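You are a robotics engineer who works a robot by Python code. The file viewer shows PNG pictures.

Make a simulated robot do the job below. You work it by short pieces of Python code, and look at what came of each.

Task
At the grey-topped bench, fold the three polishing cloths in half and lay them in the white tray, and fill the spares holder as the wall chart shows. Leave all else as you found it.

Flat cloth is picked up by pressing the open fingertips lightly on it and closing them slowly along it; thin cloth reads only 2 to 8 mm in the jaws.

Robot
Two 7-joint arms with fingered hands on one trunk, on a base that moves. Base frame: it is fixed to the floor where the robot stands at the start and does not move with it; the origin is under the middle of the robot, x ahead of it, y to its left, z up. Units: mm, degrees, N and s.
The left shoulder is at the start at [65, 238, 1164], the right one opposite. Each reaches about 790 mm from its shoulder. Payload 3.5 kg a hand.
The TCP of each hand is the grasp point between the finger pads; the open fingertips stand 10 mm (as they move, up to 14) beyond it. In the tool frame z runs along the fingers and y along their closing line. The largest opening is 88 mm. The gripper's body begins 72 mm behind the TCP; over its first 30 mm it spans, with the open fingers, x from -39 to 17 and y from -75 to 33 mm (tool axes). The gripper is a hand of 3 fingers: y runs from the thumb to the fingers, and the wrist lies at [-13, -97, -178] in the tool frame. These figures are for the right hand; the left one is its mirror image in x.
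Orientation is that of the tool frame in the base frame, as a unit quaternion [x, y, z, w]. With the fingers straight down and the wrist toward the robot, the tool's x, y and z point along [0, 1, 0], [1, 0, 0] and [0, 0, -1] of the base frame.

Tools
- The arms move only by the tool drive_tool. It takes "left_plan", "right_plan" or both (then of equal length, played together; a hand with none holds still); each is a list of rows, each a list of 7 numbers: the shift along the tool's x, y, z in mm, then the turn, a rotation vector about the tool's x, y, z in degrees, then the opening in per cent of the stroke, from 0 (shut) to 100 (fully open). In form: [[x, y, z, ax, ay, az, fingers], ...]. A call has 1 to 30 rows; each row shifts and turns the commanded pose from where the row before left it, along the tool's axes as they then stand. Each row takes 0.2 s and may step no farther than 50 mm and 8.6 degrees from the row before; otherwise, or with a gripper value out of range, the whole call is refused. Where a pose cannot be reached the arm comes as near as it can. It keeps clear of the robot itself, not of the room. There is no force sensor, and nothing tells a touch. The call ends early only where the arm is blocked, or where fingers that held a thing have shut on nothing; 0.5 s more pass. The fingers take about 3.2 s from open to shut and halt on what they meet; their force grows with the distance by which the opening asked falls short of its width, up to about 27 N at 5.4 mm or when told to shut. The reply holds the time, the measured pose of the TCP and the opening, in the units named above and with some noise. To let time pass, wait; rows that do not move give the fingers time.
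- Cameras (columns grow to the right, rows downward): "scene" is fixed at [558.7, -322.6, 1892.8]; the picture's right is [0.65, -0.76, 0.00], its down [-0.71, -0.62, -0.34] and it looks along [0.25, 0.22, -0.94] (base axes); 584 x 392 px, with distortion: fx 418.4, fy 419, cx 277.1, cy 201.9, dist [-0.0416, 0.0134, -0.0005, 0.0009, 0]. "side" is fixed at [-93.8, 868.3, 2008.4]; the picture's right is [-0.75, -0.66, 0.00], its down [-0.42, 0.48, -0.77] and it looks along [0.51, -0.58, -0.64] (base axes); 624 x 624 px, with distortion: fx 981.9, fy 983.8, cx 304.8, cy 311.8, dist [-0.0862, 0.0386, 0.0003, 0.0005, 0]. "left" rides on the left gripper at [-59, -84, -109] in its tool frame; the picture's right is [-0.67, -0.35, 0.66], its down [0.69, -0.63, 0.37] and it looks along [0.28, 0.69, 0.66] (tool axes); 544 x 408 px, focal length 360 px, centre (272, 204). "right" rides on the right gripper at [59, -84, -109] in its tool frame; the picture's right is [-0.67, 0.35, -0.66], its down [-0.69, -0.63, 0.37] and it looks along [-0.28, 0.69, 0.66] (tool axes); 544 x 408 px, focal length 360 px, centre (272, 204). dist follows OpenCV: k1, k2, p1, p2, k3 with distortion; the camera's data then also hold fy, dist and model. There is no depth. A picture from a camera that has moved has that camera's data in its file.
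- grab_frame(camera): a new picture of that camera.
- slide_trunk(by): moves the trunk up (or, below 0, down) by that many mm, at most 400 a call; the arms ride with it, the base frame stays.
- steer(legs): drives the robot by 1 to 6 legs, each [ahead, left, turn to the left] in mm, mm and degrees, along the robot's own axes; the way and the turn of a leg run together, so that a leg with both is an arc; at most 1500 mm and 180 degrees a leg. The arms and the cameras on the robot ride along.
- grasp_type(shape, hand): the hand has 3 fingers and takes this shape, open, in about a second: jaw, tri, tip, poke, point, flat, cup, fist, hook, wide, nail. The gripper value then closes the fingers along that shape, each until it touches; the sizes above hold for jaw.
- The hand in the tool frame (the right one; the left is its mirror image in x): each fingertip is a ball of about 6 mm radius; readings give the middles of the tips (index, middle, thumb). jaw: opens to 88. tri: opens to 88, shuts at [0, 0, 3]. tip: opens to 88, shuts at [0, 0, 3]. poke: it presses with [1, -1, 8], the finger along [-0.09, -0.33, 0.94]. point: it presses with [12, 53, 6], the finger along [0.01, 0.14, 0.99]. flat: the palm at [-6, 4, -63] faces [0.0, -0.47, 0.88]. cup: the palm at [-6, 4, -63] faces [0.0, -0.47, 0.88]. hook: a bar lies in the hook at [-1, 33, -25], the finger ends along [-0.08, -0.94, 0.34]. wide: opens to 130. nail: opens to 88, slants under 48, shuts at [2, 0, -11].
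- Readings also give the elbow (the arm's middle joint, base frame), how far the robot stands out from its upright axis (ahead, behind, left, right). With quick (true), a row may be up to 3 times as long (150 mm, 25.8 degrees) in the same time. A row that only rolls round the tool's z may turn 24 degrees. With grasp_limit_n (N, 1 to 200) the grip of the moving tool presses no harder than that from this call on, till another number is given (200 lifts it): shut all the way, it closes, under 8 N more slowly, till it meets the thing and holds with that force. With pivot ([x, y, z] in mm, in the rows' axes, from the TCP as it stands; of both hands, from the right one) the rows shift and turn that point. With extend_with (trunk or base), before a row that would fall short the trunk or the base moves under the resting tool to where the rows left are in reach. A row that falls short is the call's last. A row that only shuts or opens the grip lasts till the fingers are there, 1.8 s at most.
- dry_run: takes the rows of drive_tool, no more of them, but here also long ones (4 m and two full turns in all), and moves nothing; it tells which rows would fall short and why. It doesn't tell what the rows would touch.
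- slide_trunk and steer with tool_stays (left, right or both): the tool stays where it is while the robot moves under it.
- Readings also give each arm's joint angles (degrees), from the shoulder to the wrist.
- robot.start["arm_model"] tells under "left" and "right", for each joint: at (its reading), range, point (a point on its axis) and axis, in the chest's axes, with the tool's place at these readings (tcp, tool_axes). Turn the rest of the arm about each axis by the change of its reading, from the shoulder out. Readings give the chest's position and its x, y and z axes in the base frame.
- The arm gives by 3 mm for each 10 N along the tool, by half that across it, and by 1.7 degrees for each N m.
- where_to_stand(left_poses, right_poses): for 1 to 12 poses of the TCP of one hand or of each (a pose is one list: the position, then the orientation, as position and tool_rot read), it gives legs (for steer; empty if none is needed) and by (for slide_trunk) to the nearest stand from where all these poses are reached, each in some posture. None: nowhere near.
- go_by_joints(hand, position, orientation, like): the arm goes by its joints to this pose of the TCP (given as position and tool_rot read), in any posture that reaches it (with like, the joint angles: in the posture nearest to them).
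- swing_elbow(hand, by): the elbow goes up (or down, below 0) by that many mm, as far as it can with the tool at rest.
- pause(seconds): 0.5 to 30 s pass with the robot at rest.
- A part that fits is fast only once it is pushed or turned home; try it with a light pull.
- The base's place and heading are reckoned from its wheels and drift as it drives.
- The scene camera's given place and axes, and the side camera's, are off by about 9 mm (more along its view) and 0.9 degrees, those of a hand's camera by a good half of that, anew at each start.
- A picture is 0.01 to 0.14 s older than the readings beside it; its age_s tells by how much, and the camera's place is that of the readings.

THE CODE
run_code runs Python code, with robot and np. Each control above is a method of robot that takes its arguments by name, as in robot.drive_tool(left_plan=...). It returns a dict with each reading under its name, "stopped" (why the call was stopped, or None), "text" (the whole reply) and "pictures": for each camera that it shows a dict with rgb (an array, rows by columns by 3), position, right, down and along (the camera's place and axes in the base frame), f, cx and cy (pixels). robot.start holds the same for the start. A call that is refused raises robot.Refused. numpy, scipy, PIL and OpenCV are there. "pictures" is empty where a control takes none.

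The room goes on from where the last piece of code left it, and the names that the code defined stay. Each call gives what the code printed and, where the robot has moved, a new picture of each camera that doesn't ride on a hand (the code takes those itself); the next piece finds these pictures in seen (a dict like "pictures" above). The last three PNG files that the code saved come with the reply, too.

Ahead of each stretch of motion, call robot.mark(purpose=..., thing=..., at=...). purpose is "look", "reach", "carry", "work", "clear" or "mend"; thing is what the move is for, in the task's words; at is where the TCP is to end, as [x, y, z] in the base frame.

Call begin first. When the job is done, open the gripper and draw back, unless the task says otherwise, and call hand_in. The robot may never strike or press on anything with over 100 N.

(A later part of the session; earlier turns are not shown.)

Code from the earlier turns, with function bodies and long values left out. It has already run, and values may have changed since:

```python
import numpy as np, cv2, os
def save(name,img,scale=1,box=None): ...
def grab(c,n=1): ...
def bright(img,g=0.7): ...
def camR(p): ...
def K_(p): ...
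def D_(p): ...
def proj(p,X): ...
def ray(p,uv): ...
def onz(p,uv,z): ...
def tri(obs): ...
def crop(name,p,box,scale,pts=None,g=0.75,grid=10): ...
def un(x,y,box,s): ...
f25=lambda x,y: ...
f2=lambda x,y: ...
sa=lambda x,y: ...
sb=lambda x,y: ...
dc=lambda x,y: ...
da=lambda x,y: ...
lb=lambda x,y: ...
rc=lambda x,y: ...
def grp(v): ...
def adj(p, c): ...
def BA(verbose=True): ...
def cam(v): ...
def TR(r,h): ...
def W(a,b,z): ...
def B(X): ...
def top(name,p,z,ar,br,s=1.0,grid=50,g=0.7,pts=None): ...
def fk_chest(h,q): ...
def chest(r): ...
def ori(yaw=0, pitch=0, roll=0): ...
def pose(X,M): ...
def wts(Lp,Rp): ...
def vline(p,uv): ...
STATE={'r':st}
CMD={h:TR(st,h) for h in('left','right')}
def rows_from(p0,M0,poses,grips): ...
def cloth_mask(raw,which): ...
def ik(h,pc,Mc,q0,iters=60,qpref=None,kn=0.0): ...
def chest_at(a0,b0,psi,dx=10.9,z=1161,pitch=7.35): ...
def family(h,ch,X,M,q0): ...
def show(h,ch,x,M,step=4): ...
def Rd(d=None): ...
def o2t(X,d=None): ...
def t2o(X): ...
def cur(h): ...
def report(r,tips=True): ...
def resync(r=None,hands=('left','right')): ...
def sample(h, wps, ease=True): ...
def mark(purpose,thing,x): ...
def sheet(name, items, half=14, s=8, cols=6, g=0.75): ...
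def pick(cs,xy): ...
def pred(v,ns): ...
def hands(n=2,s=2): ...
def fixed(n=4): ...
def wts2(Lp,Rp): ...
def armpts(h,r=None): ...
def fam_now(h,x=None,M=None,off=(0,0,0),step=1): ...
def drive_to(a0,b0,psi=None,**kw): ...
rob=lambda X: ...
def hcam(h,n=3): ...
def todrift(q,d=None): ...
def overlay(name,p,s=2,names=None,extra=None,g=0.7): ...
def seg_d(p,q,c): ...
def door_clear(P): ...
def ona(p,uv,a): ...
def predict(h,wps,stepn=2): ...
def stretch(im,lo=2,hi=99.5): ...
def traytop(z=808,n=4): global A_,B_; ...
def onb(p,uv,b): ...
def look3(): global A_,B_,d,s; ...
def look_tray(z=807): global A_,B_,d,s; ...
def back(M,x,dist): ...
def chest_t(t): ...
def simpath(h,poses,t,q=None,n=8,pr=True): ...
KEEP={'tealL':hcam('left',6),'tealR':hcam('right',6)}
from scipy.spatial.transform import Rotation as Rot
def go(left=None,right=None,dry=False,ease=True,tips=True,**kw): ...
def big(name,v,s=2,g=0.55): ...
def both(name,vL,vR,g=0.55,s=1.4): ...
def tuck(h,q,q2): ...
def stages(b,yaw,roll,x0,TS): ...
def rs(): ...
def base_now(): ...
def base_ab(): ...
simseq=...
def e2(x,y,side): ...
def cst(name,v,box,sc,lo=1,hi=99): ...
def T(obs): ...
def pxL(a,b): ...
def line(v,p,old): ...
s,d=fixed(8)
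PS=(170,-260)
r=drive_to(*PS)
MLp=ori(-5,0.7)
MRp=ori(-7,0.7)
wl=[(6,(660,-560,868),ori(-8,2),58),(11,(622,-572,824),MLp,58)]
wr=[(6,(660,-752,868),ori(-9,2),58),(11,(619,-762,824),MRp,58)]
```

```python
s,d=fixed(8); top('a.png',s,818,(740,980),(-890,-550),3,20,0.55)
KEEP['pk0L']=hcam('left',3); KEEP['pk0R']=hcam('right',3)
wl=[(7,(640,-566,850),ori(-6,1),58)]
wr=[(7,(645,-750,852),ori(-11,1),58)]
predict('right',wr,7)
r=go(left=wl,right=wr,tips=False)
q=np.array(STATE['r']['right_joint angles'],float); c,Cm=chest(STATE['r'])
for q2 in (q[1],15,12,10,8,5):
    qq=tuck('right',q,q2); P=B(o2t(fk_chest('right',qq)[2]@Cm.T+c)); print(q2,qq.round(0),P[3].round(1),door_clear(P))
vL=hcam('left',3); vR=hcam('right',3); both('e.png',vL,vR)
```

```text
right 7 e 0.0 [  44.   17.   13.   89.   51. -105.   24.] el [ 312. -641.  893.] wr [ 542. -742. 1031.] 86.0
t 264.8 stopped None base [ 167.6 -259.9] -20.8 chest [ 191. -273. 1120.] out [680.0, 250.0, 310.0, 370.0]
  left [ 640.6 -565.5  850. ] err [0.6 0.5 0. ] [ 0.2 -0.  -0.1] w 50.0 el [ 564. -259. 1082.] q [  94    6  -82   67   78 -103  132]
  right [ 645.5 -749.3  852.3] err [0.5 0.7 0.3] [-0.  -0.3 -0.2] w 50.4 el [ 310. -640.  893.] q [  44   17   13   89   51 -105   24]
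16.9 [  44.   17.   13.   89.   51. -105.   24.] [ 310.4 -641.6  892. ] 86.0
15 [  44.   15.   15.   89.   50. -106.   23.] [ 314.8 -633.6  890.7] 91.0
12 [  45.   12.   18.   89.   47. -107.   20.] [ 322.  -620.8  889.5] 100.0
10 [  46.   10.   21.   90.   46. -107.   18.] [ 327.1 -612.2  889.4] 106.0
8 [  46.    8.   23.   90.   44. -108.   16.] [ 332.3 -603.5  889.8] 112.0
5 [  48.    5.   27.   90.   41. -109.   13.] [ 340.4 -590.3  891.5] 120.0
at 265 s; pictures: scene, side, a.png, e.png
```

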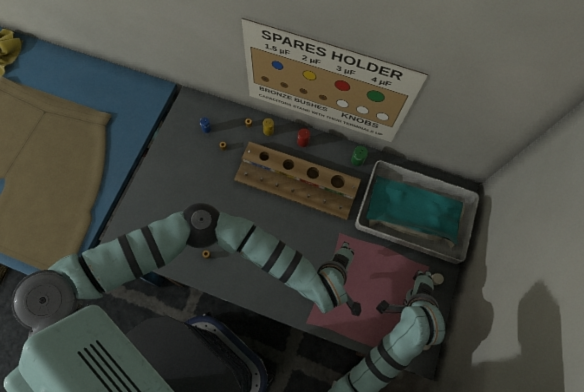

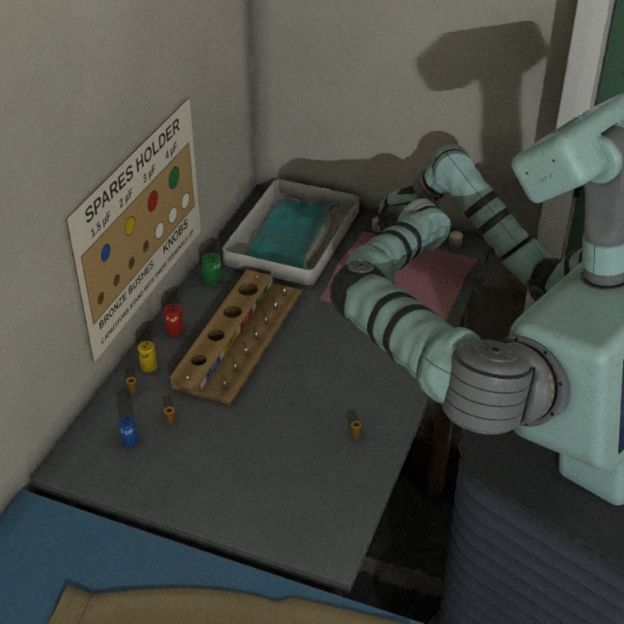

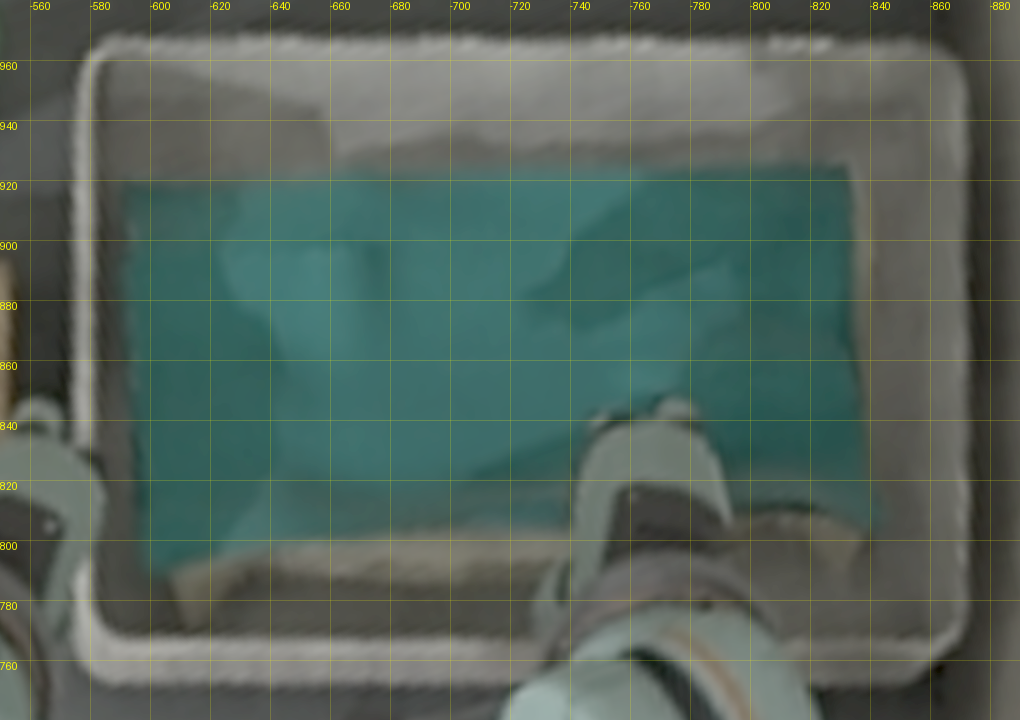

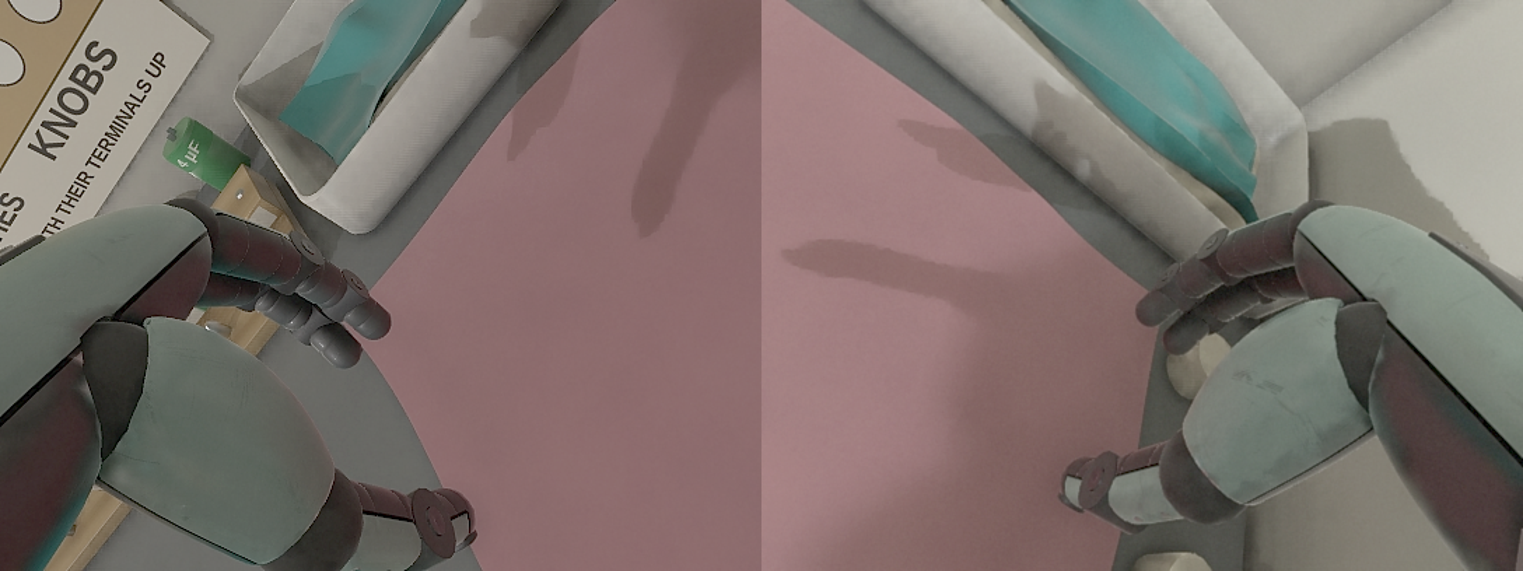

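```python
def joints_to(h,x,M,q2=None,like=None):
    r0=STATE['r']; c,Cm=chest(r0); q=np.array(r0[h+'_joint angles'],float)
    p=t2o(W(*x))
    if like is None:
        q1,e,_=ik(h,Cm.T@(p-c),Cm.T@M,q,60)
        like=tuck(h,q1,q2) if q2 is not None else q1
    # path check
    zs=[B(o2t(Cm@fk_chest(h,q+(like-q)*k)[0]+c)).round(0).tolist() for k in (0,.25,.5,.75,1)]
    print('like',np.round(like),zs)
    r=robot.go_by_joints(hand=h,position=[float(v) for v in p],orientation=[float(v) for v in Rot.from_matrix(M).as_quat()],like=[float(v) for v in like])
    CMD[h]=(p,M); report(r,False); return r
r=joints_to('right',(622,-760,835),MRp,q2=10)
print(door_clear(armpts('right')))
s,d=fixed(8); top('a.png',s,802,(440,780),(-880,-500),3,20,0.55); top('b.png',d,802,(440,780),(-880,-500),3,20,0.55)
vL=hcam('left',3); vR=hcam('right',3)
top('c.png',vR,802,(580,780),(-860,-600),4,20,0.55)
```

```text
like [  43.   10.   24.   90.   49. -108.   11.] [[643.0, -748.0, 855.0], [639.0, -751.0, 852.0], [634.0, -755.0, 847.0], [628.0, -757.0, 842.0], [622.0, -760.0, 835.0]]
t 265.6 stopped None base [ 167.6 -259.9] -20.8 chest [ 191. -273. 1120.] out [660.0, 250.0, 310.0, 400.0]
  left [ 640.8 -565.1  850.5] err [0.8 0.9 0.5] [ 0.2 -0.  -0.1] w 50.0 el [ 564. -259. 1082.] q [  94    6  -82   67   78 -103  132]
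  right [ 622.  -760.5  834.9] err [ 0.  -0.5 -0.1] [ 0.2 -0.3 -0.1] w 50.4 el [ 310. -613.  880.] q [  42   11   24   91   50 -108   12]
87.0
at 266 s; pictures: scene, side, a.png, b.png, c.png
```

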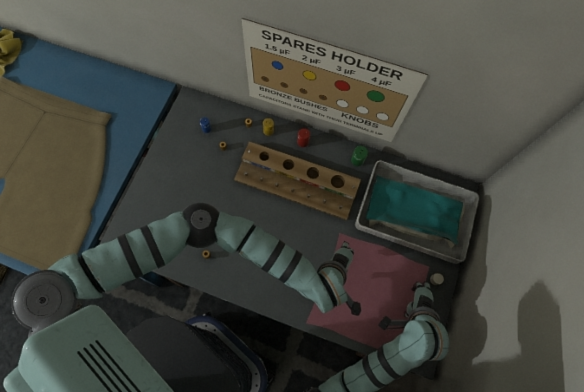

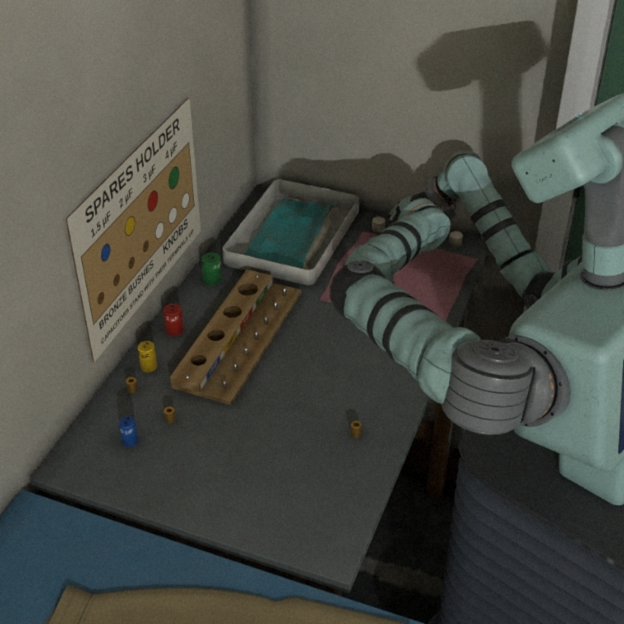

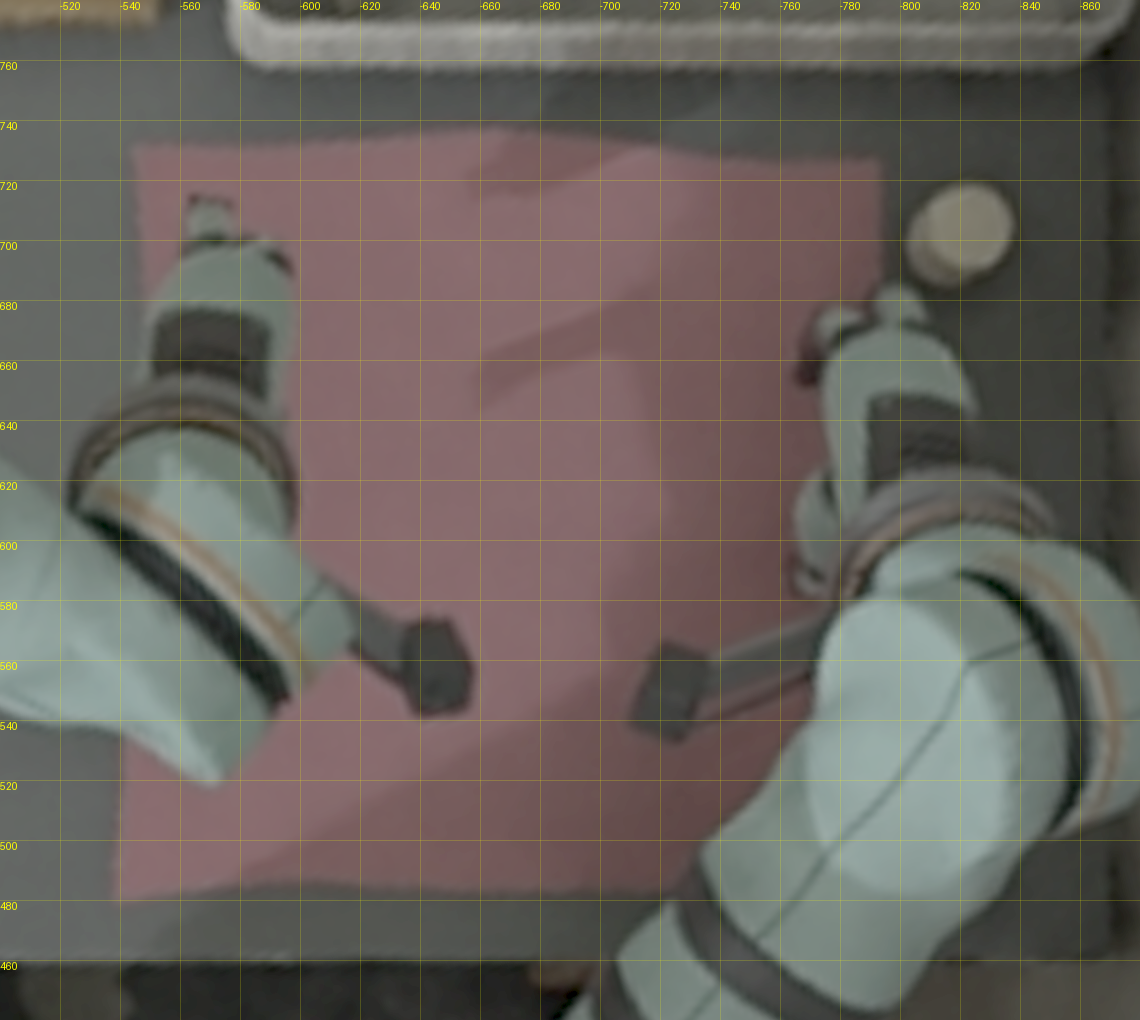

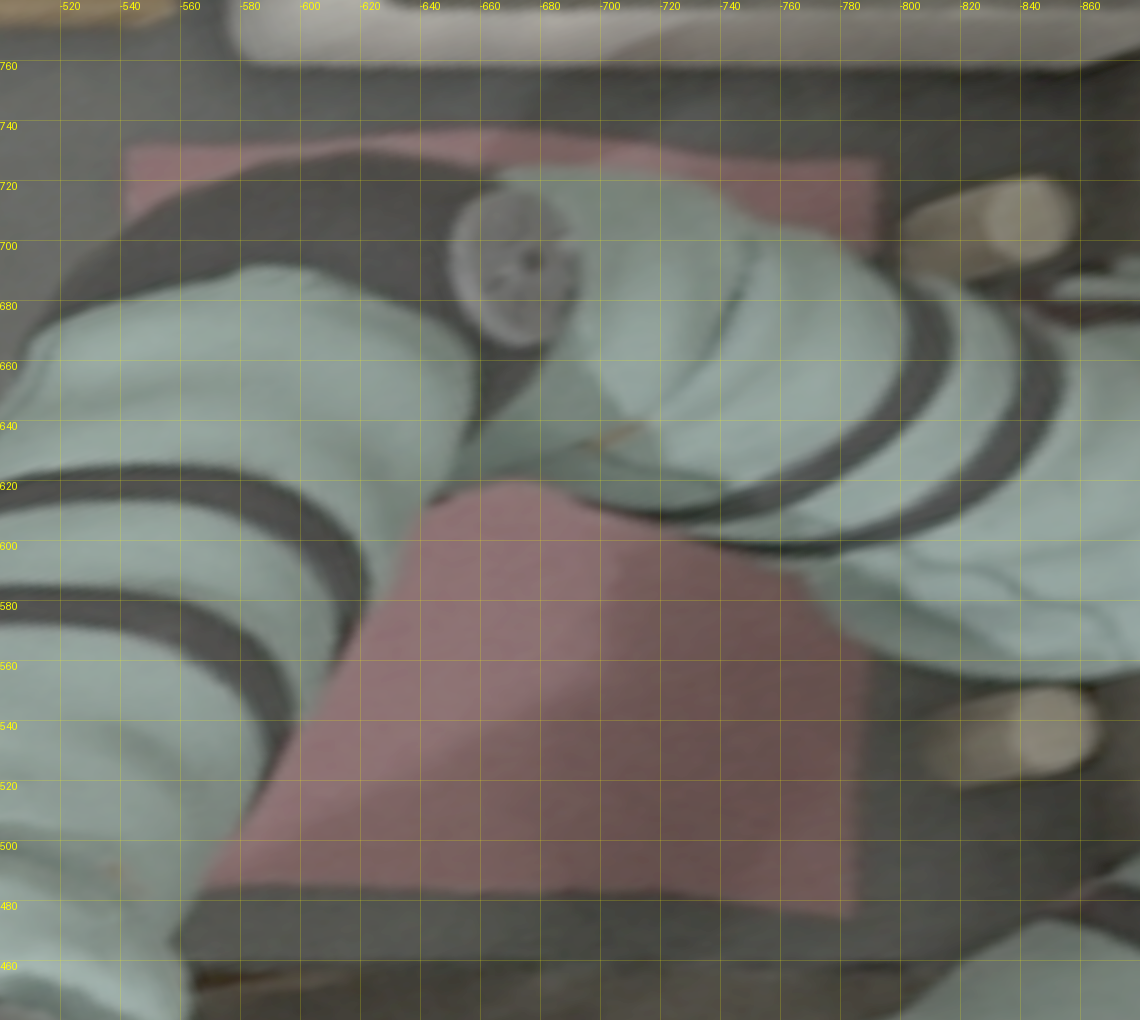

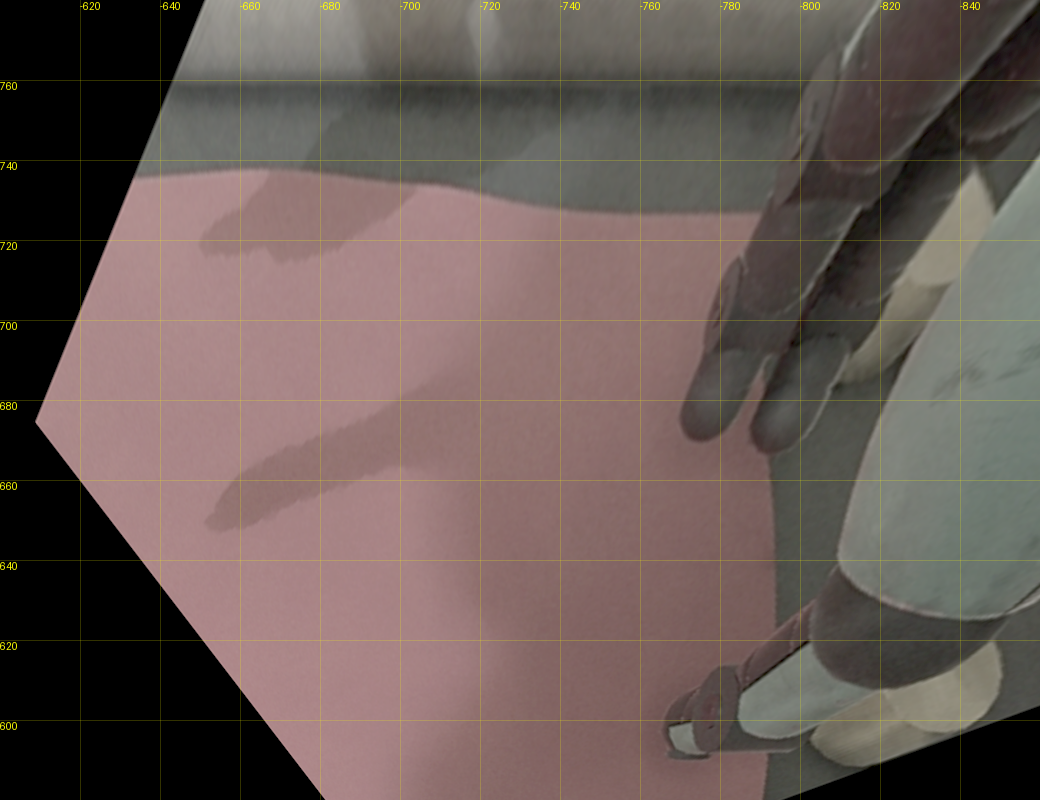

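```python
mark('reach','pink polishing cloth',(618,-668,807.5))
MLp=ori(-4,0.4); MRp=ori(-5,0.4)
aL,aR,bl,br=611.5,606.5,-568,-767
wl=[(4,(aL,bl,824),MLp,70),(7,(aL,bl,807.5),MLp,70)]
wr=[(4,(aR,br,824),MRp,70),(7,(aR,br,807.5),MRp,70)]
predict('right',wr,7)
r=go(left=wl,right=wr)
def slow(g0,g1,fwd=0.44,step=4,dz=0):
    out={}
    gs=list(np.arange(g0-step,g1-0.1,-step))
    for h in ('left','right'):
        x,M=cur(h); x=np.array(x); w=[]
        y=B(o2t(CMD[h][0]+M[:,1]))-B(o2t(CMD[h][0])); y[2]=0
        for i,g in enumerate(gs):
            xx=x+y*fwd*(g0-g)+np.array([0,0,dz*(i+1)/len(gs)])
            w+= [(2*i+1,tuple(xx),M,float(g)),(2*i+2,tuple(xx),M,float(g))]
        out[h]=w
    return go(left=out['left'],right=out['right'],ease=False)
r=slow(70,50)
def chk():
    global s,d,vL,vR
    s,d=fixed(4); top('c.png',s,802,(440,780),(-860,-500),2.6,20,0.55); top('d.png',d,802,(440,780),(-860,-500),2.6,20,0.55)
    vL=hcam('left',2); vR=hcam('right',2); both('e.png',vL,vR)
chk(); print(door_clear(armpts('right')))
```

```text
right 7 e 0.0 [  39.   11.   24.   90.   51. -105.    7.] el [ 293. -617.  869.] wr [ 505. -771.  987.] 73.0
t 267.5 stopped None base [ 167.6 -259.9] -20.8 chest [ 190. -272. 1120.] out [650.0, 250.0, 310.0, 410.0]
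  left [ 612.5 -566.9  810.3] err [1.  1.1 2.8] [ 0.1 -0.1 -0. ] w 60.3 el [ 548. -269. 1058.] q [  91    2  -84   65   76 -103  137]
      tips [[-5.0, 37.2, 2.7], [9.3, 37.3, 2.5], [0.0, -36.7, 2.4]]
  right [ 606.5 -766.6  810.5] err [-0.   0.4  3. ] [ 0.1 -0.2  0.1] w 60.9 el [ 288. -622.  871.] q [  38   13   22   90   53 -104    8]
      tips [[5.0, 36.6, 2.9], [-9.4, 35.6, 3.7], [0.4, -37.1, 3.7]]
t 270.0 stopped None base [ 167.6 -259.9] -20.8 chest [ 189. -272. 1120.] out [660.0, 250.0, 310.0, 410.0]
  left [ 619.8 -567.7  810.1] err [-0.5  0.9  2.6] [ 0.1  0.  -0.1] w 35.3 el [ 548. -269. 1058.] q [  91    2  -84   63   76 -101  135]
      tips [[-4.6, 19.8, 3.4], [8.9, 23.6, 2.1], [-0.1, -21.1, 2.0]]
  right [ 615.3 -767.2  810.6] err [0.  0.5 3.1] [-0.  -0.2 -0. ] w 45.6 el [ 295. -625.  875.] q [  40   13   22   88   52 -103    8]
      tips [[4.7, 26.5, 3.2], [-8.6, 26.8, 3.3], [-0.2, -30.7, 1.8]]
73.0
at 270 s; pictures: scene, side, c.png, d.png, e.png
```

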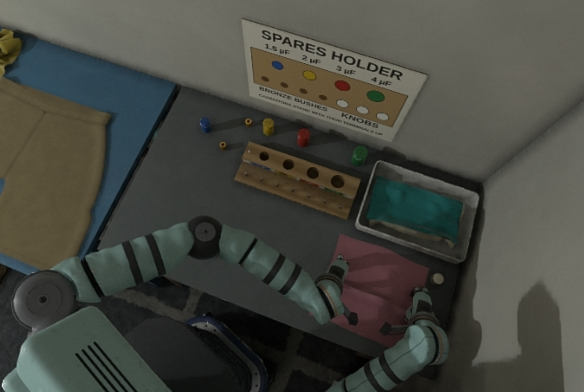

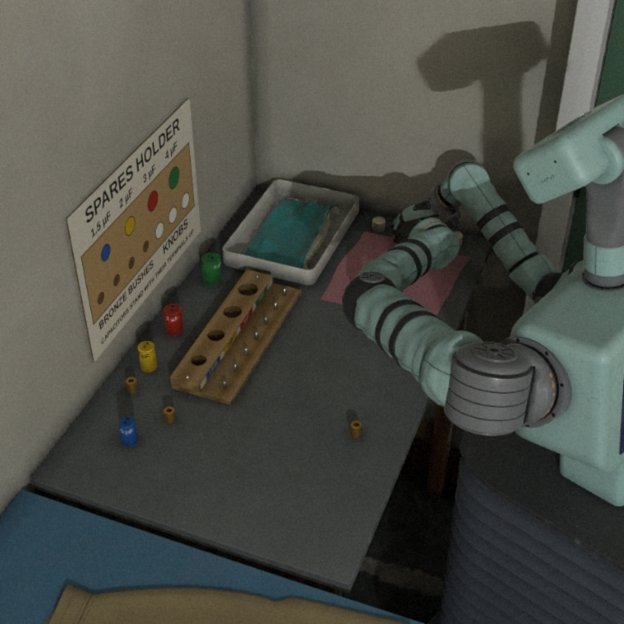

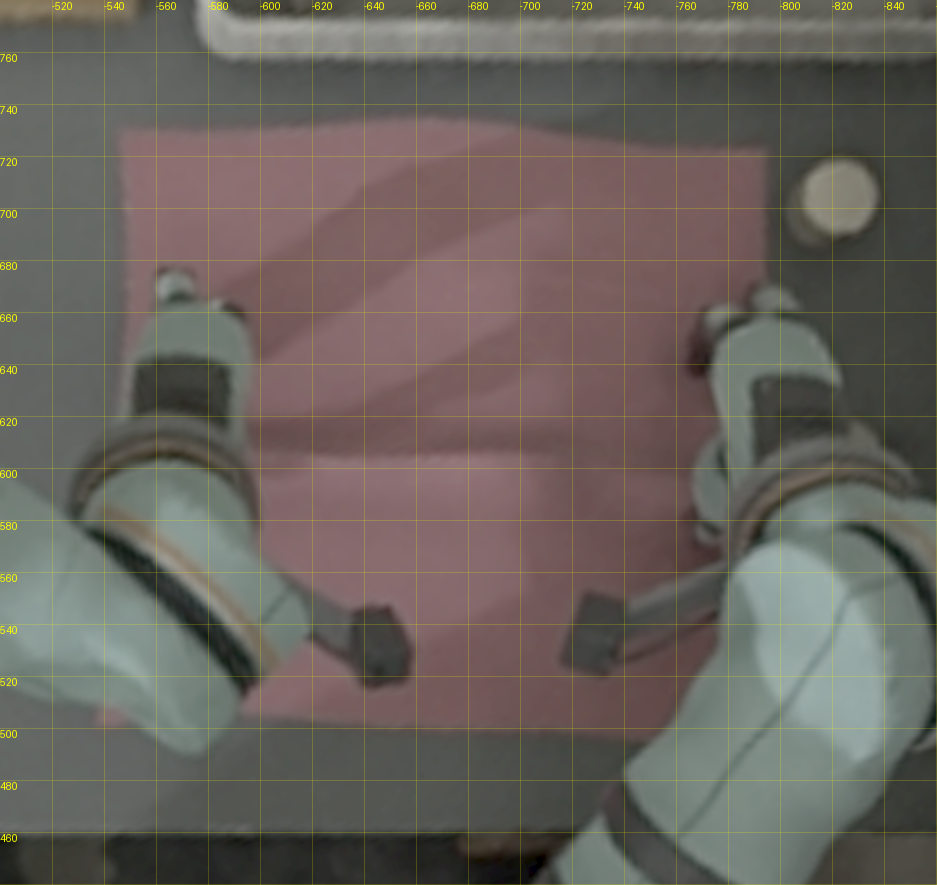

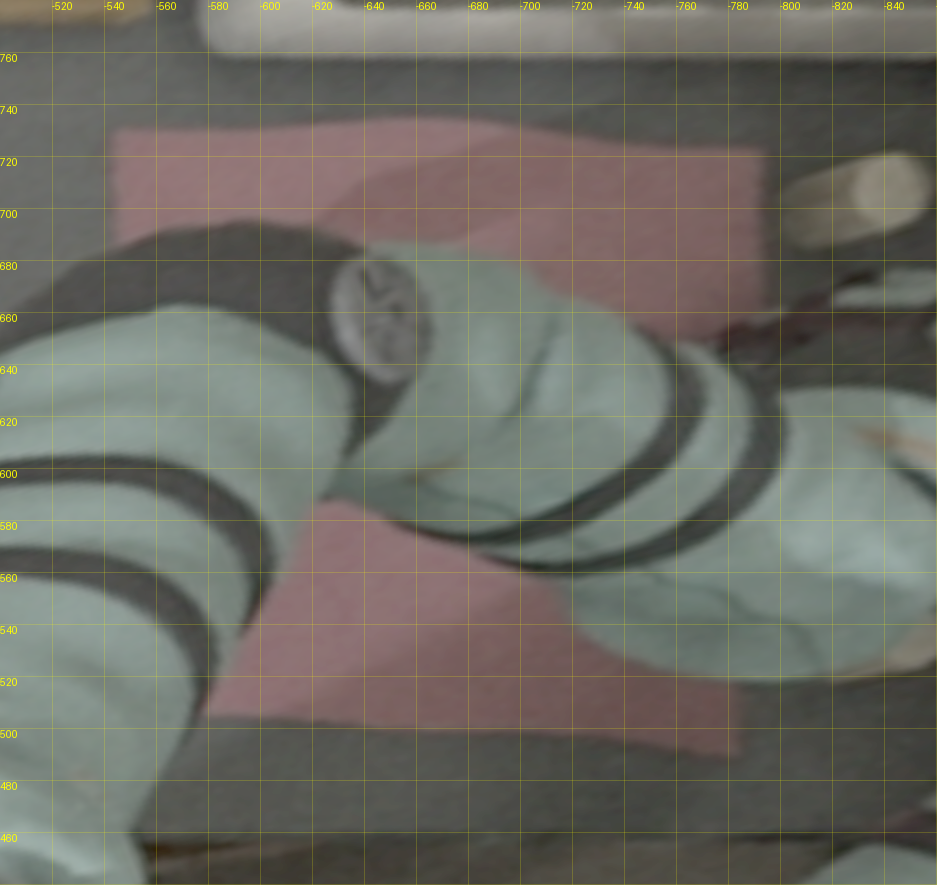

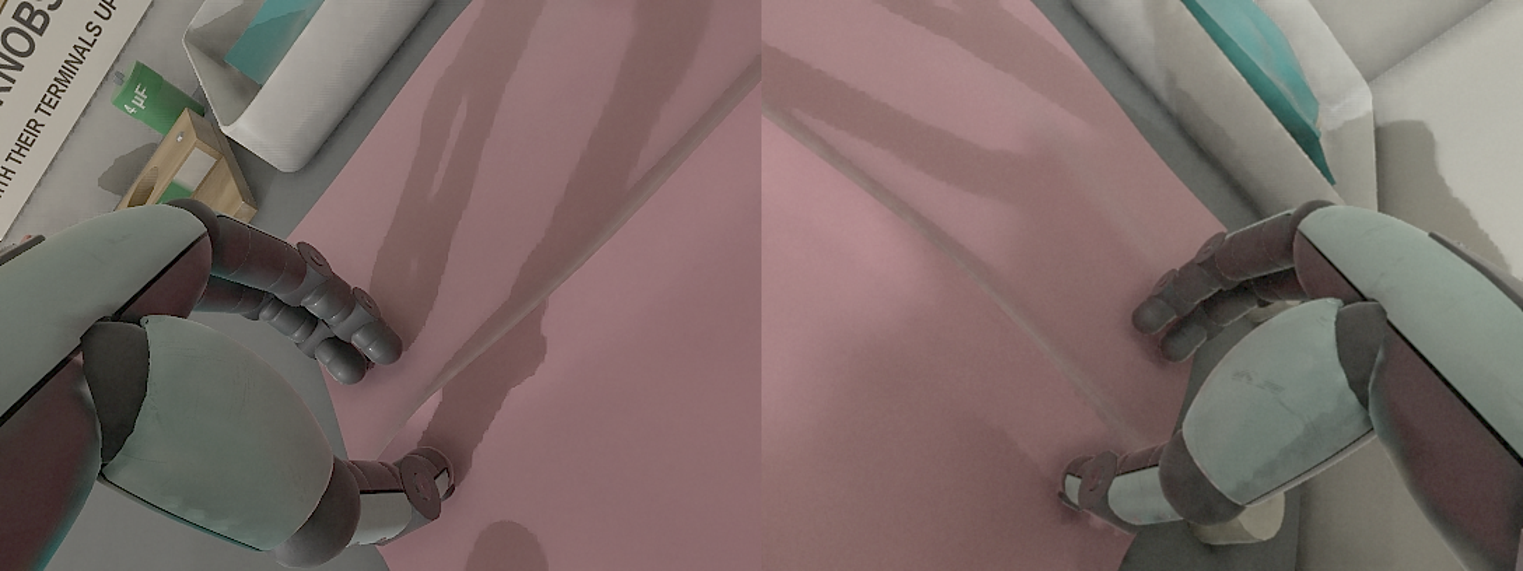

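```python
r=slow(50,34,fwd=0.3); chk()
for nm,v,pts in (('L',vL,[(400,425),(450,380),(560,280)]),('R',vR,[(1110,405),(1030,320),(900,215)])):
    pass
```

```text
t 272.1 stopped None base [ 167.6 -259.9] -20.8 chest [ 190. -272. 1120.] out [660.0, 250.0, 310.0, 410.0]
  left [ 626.  -567.7  809.9] err [0.9 1.3 2.4] [ 0.1 -0.2 -0. ] w 19.5 el [ 548. -269. 1058.] q [  91    2  -84   62   75 -101  134]
      tips [[-5.3, 12.2, 2.0], [9.1, 16.3, 2.3], [-0.4, -8.9, 0.6]]
  right [ 619.6 -767.8  810.7] err [-0.5  0.4  3.2] [0.1 0.  0.1] w 27.9 el [ 298. -626.  878.] q [  40   13   21   87   52 -103    8]
      tips [[4.4, 18.2, 3.4], [-8.4, 17.6, 3.0], [0.2, -19.9, 2.1]]
at 272 s; pictures: scene, side, c.png, d.png, e.png
```

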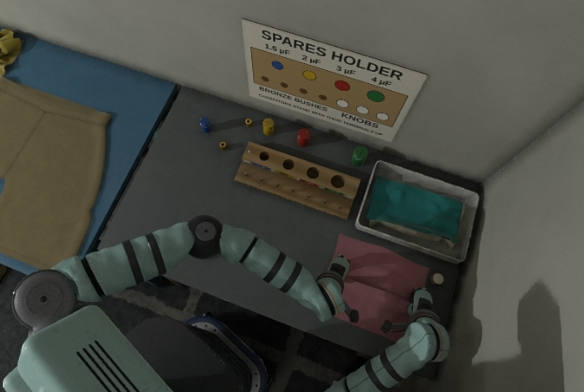

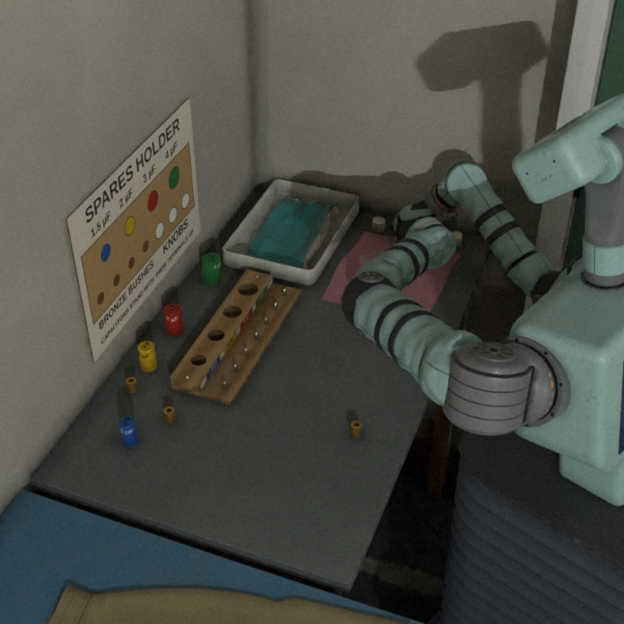

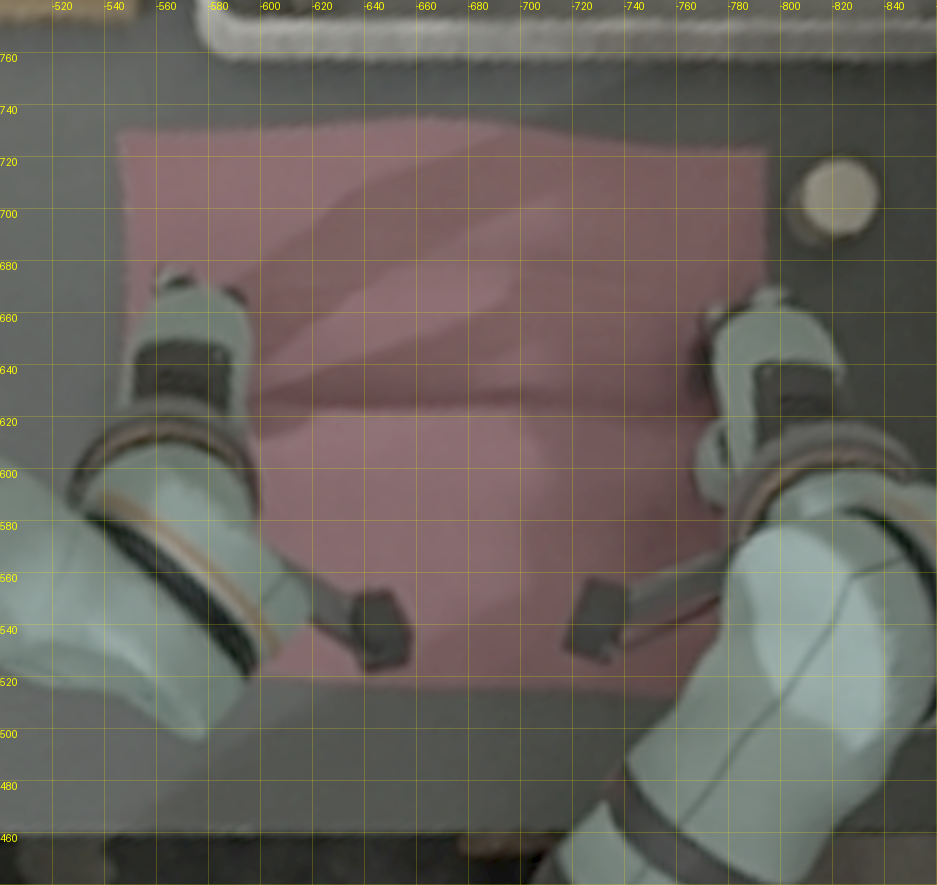

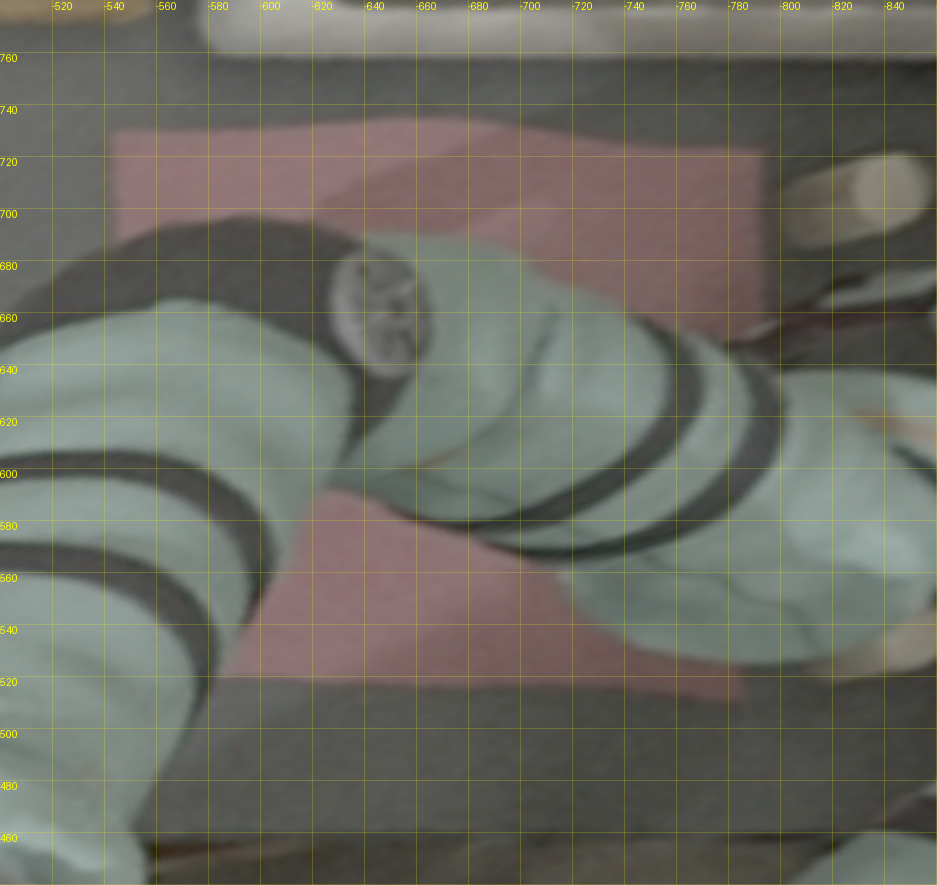

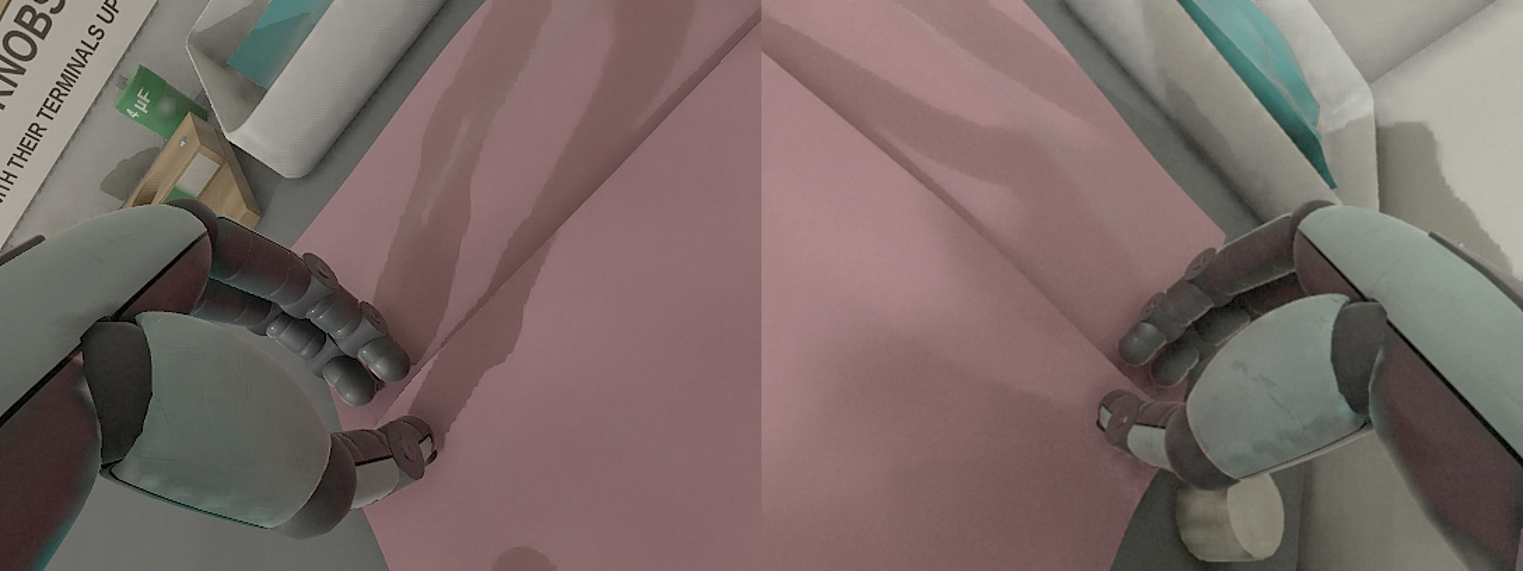

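```python
r=go(left=[(2,(621,-568,812),MLp,30),(3,None,None,0)],right=[(2,(616,-767.5,812),MRp,30),(3,None,None,0)])
mark('work','pink polishing cloth',(620,-672,850))
r=go(left=[(5,(621,-573,850),MLp,0)],right=[(5,(616,-772,850),MRp,0)])
chk(); print(door_clear(armpts('right')))
```

```text
t 275.3 stopped None base [ 167.6 -259.9] -20.8 chest [ 190. -272. 1120.] out [640.0, 250.0, 310.0, 410.0]
  left [ 622.2 -567.4  815. ] err [1.2 0.6 3. ] [ 0.1 -0.1 -0. ] w 0.0 el [ 551. -268. 1060.] q [  91    2  -84   64   76 -102  135]
      tips [[-6.2, 4.9, 4.4], [9.7, 3.0, 4.8], [-0.1, -5.9, 3.9]]
  right [ 616.2 -767.1  813.3] err [0.2 0.4 1.3] [0.1 0.  0.1] w 0.0 el [ 296. -625.  876.] q [  40   13   22   88   52 -104    8]
      tips [[4.8, 0.8, 2.8], [-9.5, 2.6, 5.1], [-0.4, -9.8, 3.2]]
t 276.7 stopped None base [ 167.6 -259.9] -20.8 chest [ 191. -273. 1120.] out [640.0, 250.0, 310.0, 420.0]
  left [ 622.9 -572.2  851. ] err [1.9 0.8 1. ] [ 0.2 -0.1 -0. ] w 0.0 el [ 555. -269. 1079.] q [  94    4  -80   66   80 -107  136]
      tips [[-6.2, 4.9, 4.4], [9.1, 2.0, 3.8], [-1.0, -5.8, 4.3]]
  right [ 616.8 -772.3  850.9] err [ 0.8 -0.3  0.9] [ 0.1 -0.1  0.1] w 0.0 el [ 309. -633.  888.] q [  43   14   23   90   56 -112   13]
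      tips [[6.1, 0.3, 2.7], [-9.1, 2.3, 5.8], [-0.4, -9.8, 3.2]]
72.0
at 277 s; pictures: scene, side, c.png, d.png, e.png
```

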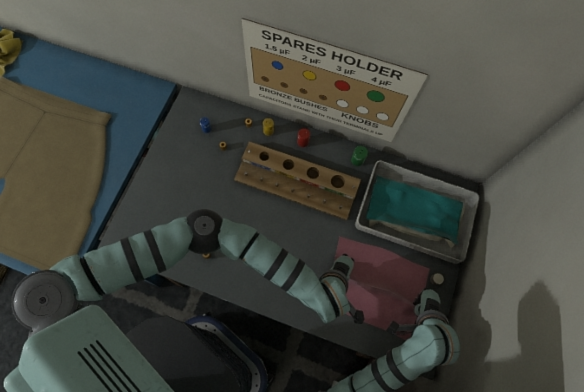

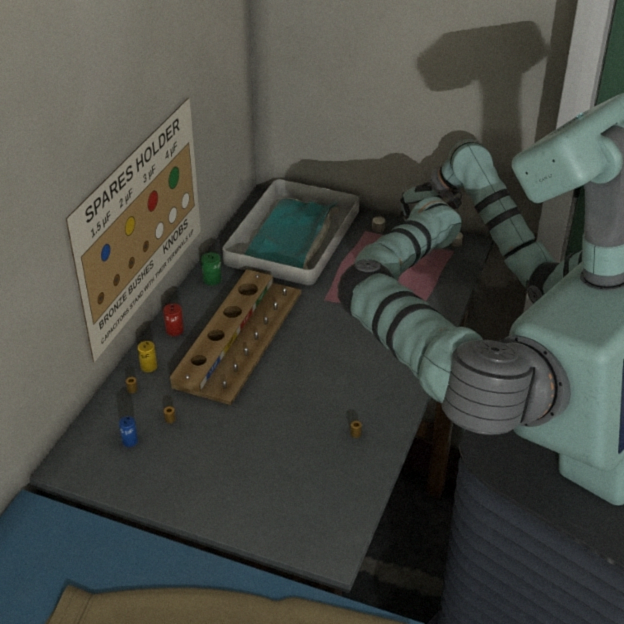

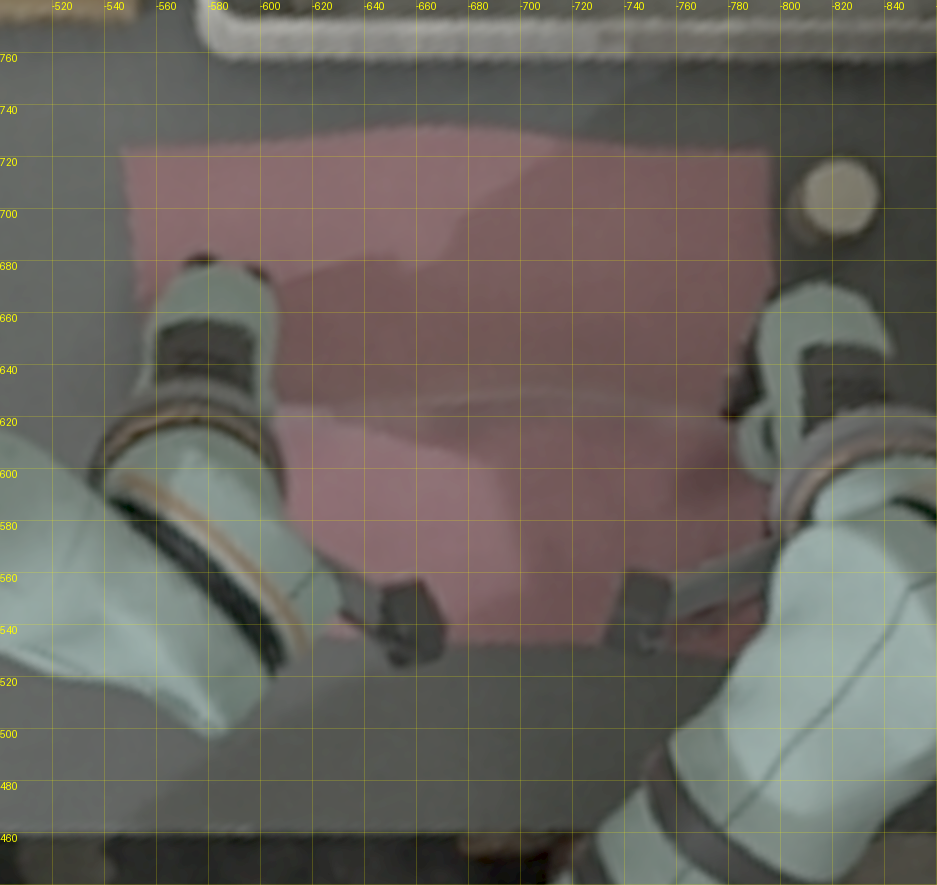

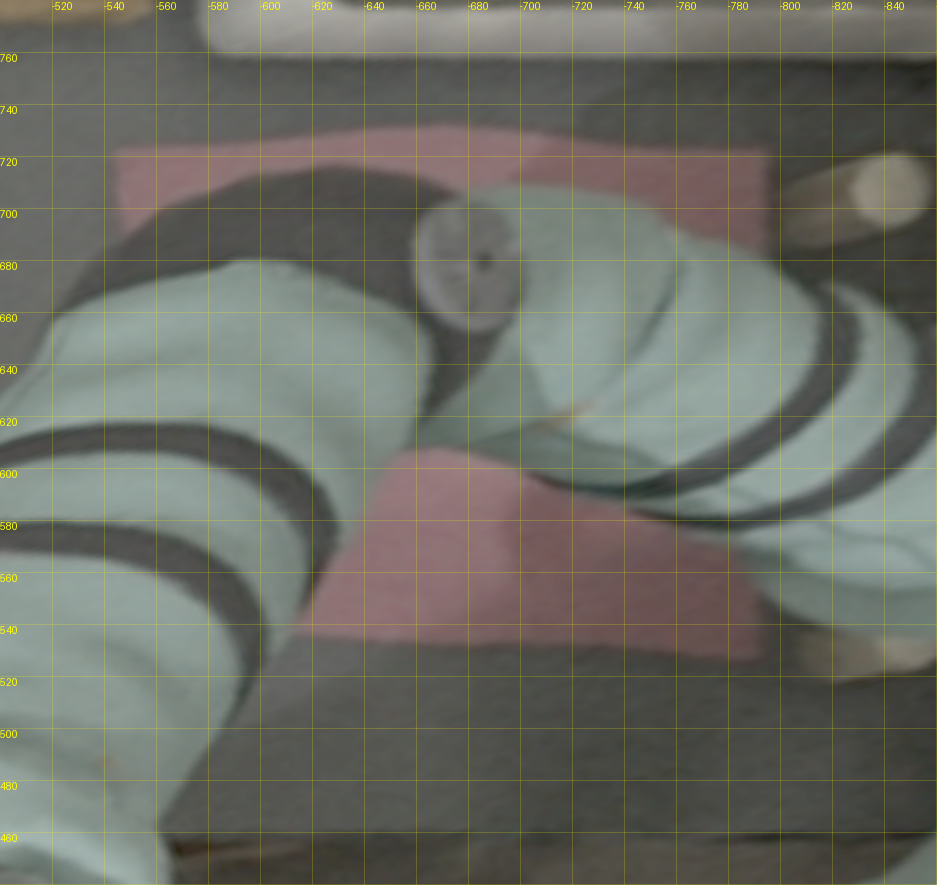

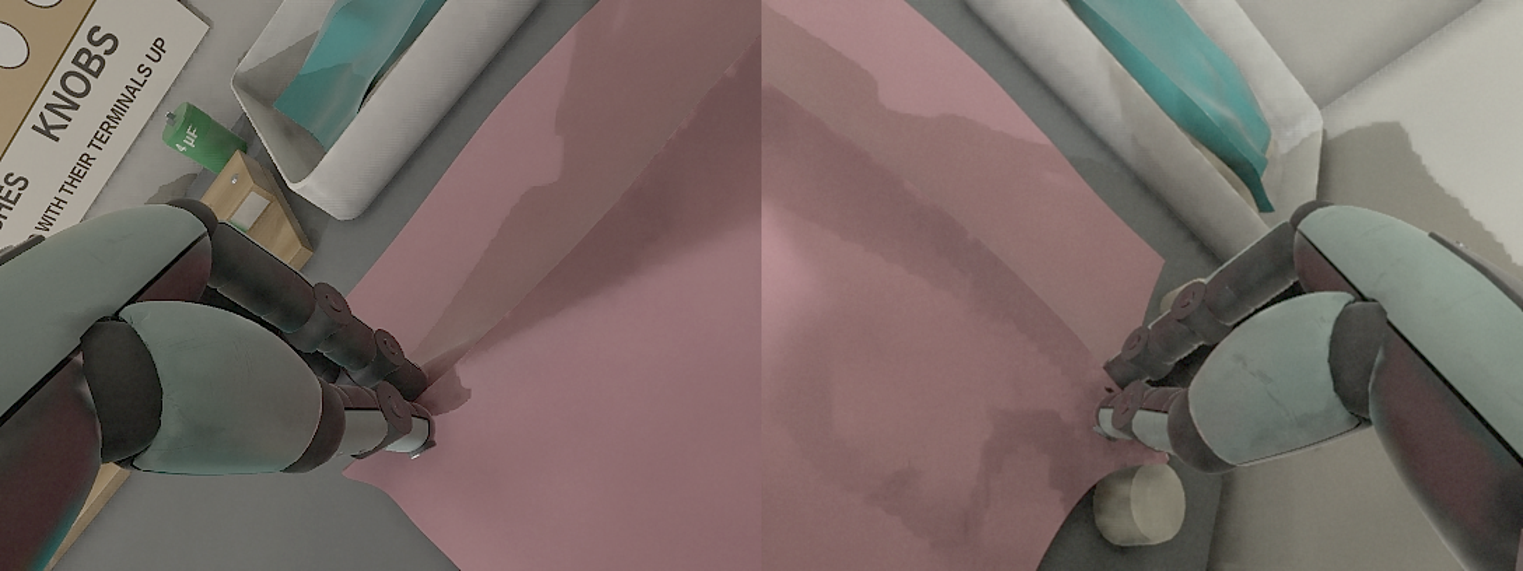

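```python
TS=(238,-338); b0=base_ab(); dl=np.array([TS[0]-b0[0],TS[1]-b0[1],0])
bl,br=-617,-816
MLs=ori(-14,6); MRs=ori(-14,6); MLe=ori(-14,16); MRe=ori(-14,16)
def seq(h,b,Ms,Me,x1):
    return [(None,x1,ori(-8,3)),(None,np.array([797,b,990])-dl,Ms),(TS,(797,b,990),Ms),(None,(797,b,960),Ms),(None,(811,b,938),Ms),(None,(908,b,843),Me),(None,(905,b,900),Me)]
simseq('left',seq('left',bl,MLs,MLe,(632,-574,975)))
simseq('right',seq('right',br,MRs,MRe,(630,-773,975)))
```

```text
left [ 632. -574.  975.] e 0.0 [ 105.   10.  -73.   71.   90. -115.  132.] el [ 569. -262. 1145.] wr [ 529. -547. 1148.] 
   left [ 727. -539.  990.] e 0.0 [ 101.   20.  -70.   71.   80. -102.  111.] el [ 600. -212. 1141.] wr [ 618. -499. 1157.] 
   left [ 797. -617.  990.] e 0.0 [ 101.   20.  -70.   71.   80. -102.  111.] el [ 671. -291. 1141.] wr [ 688. -577. 1157.] 
   left [ 797. -617.  960.] e 0.0 [ 98.  19. -72.  71.  76. -99. 111.] el [ 671. -290. 1125.] wr [ 688. -577. 1127.] 
   left [ 811. -617.  938.] e 0.0 [ 96.  18. -73.  67.  73. -94. 108.] el [ 669. -292. 1113.] wr [ 702. -577. 1105.] 
   left [ 908. -617.  843.] e 0.0 [ 90.   7. -81.  35.  50. -61.  95.] el [ 638. -327. 1059.] wr [ 773. -570.  987.] 
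   left [ 905. -617.  900.] e 0.0 [ 94.  13. -78.  46.  55. -70.  96.] el [ 656. -310. 1089.] wr [ 770. -570. 1044.] 
   right [ 630. -773.  975.] e 0.0 [  57.   16.   26.   92.   63. -132.   29.] el [ 364. -646.  943.] wr [ 523. -771. 1148.] 73.0
   right [ 727. -738.  990.] e 0.0 [  67.   16.   15.   75.   45. -109.   29.] el [ 400. -635.  984.] wr [ 612. -722. 1157.] 94.0
   right [ 797. -816.  990.] e 0.0 [  67.   16.   15.   75.   45. -109.   29.] el [ 470. -713.  984.] wr [ 682. -801. 1157.] 88.0
   right [ 797. -816.  960.] e 0.0 [  63.   15.   14.   76.   44. -105.   28.] el [ 460. -712.  968.] wr [ 682. -801. 1127.] 85.0
   right [ 811. -816.  938.] e 0.0 [ 63.  15.  12.  71.  41. -98.  25.] el [ 460. -713.  967.] wr [ 696. -801. 1105.] 84.0
   right [ 908. -816.  843.] e 0.0 [ 78.  16.   2.  18.  31. -38.   2.] el [ 501. -699. 1038.] wr [ 767. -794.  987.] 84.0
   right [ 905. -816.  900.] e 0.0 [ 74.  16.   4.  36.  31. -55.  11.] el [ 491. -707. 1021.] wr [ 764. -794. 1044.] 98.0
at 277 s; pictures: none, as the robot has not moved
```

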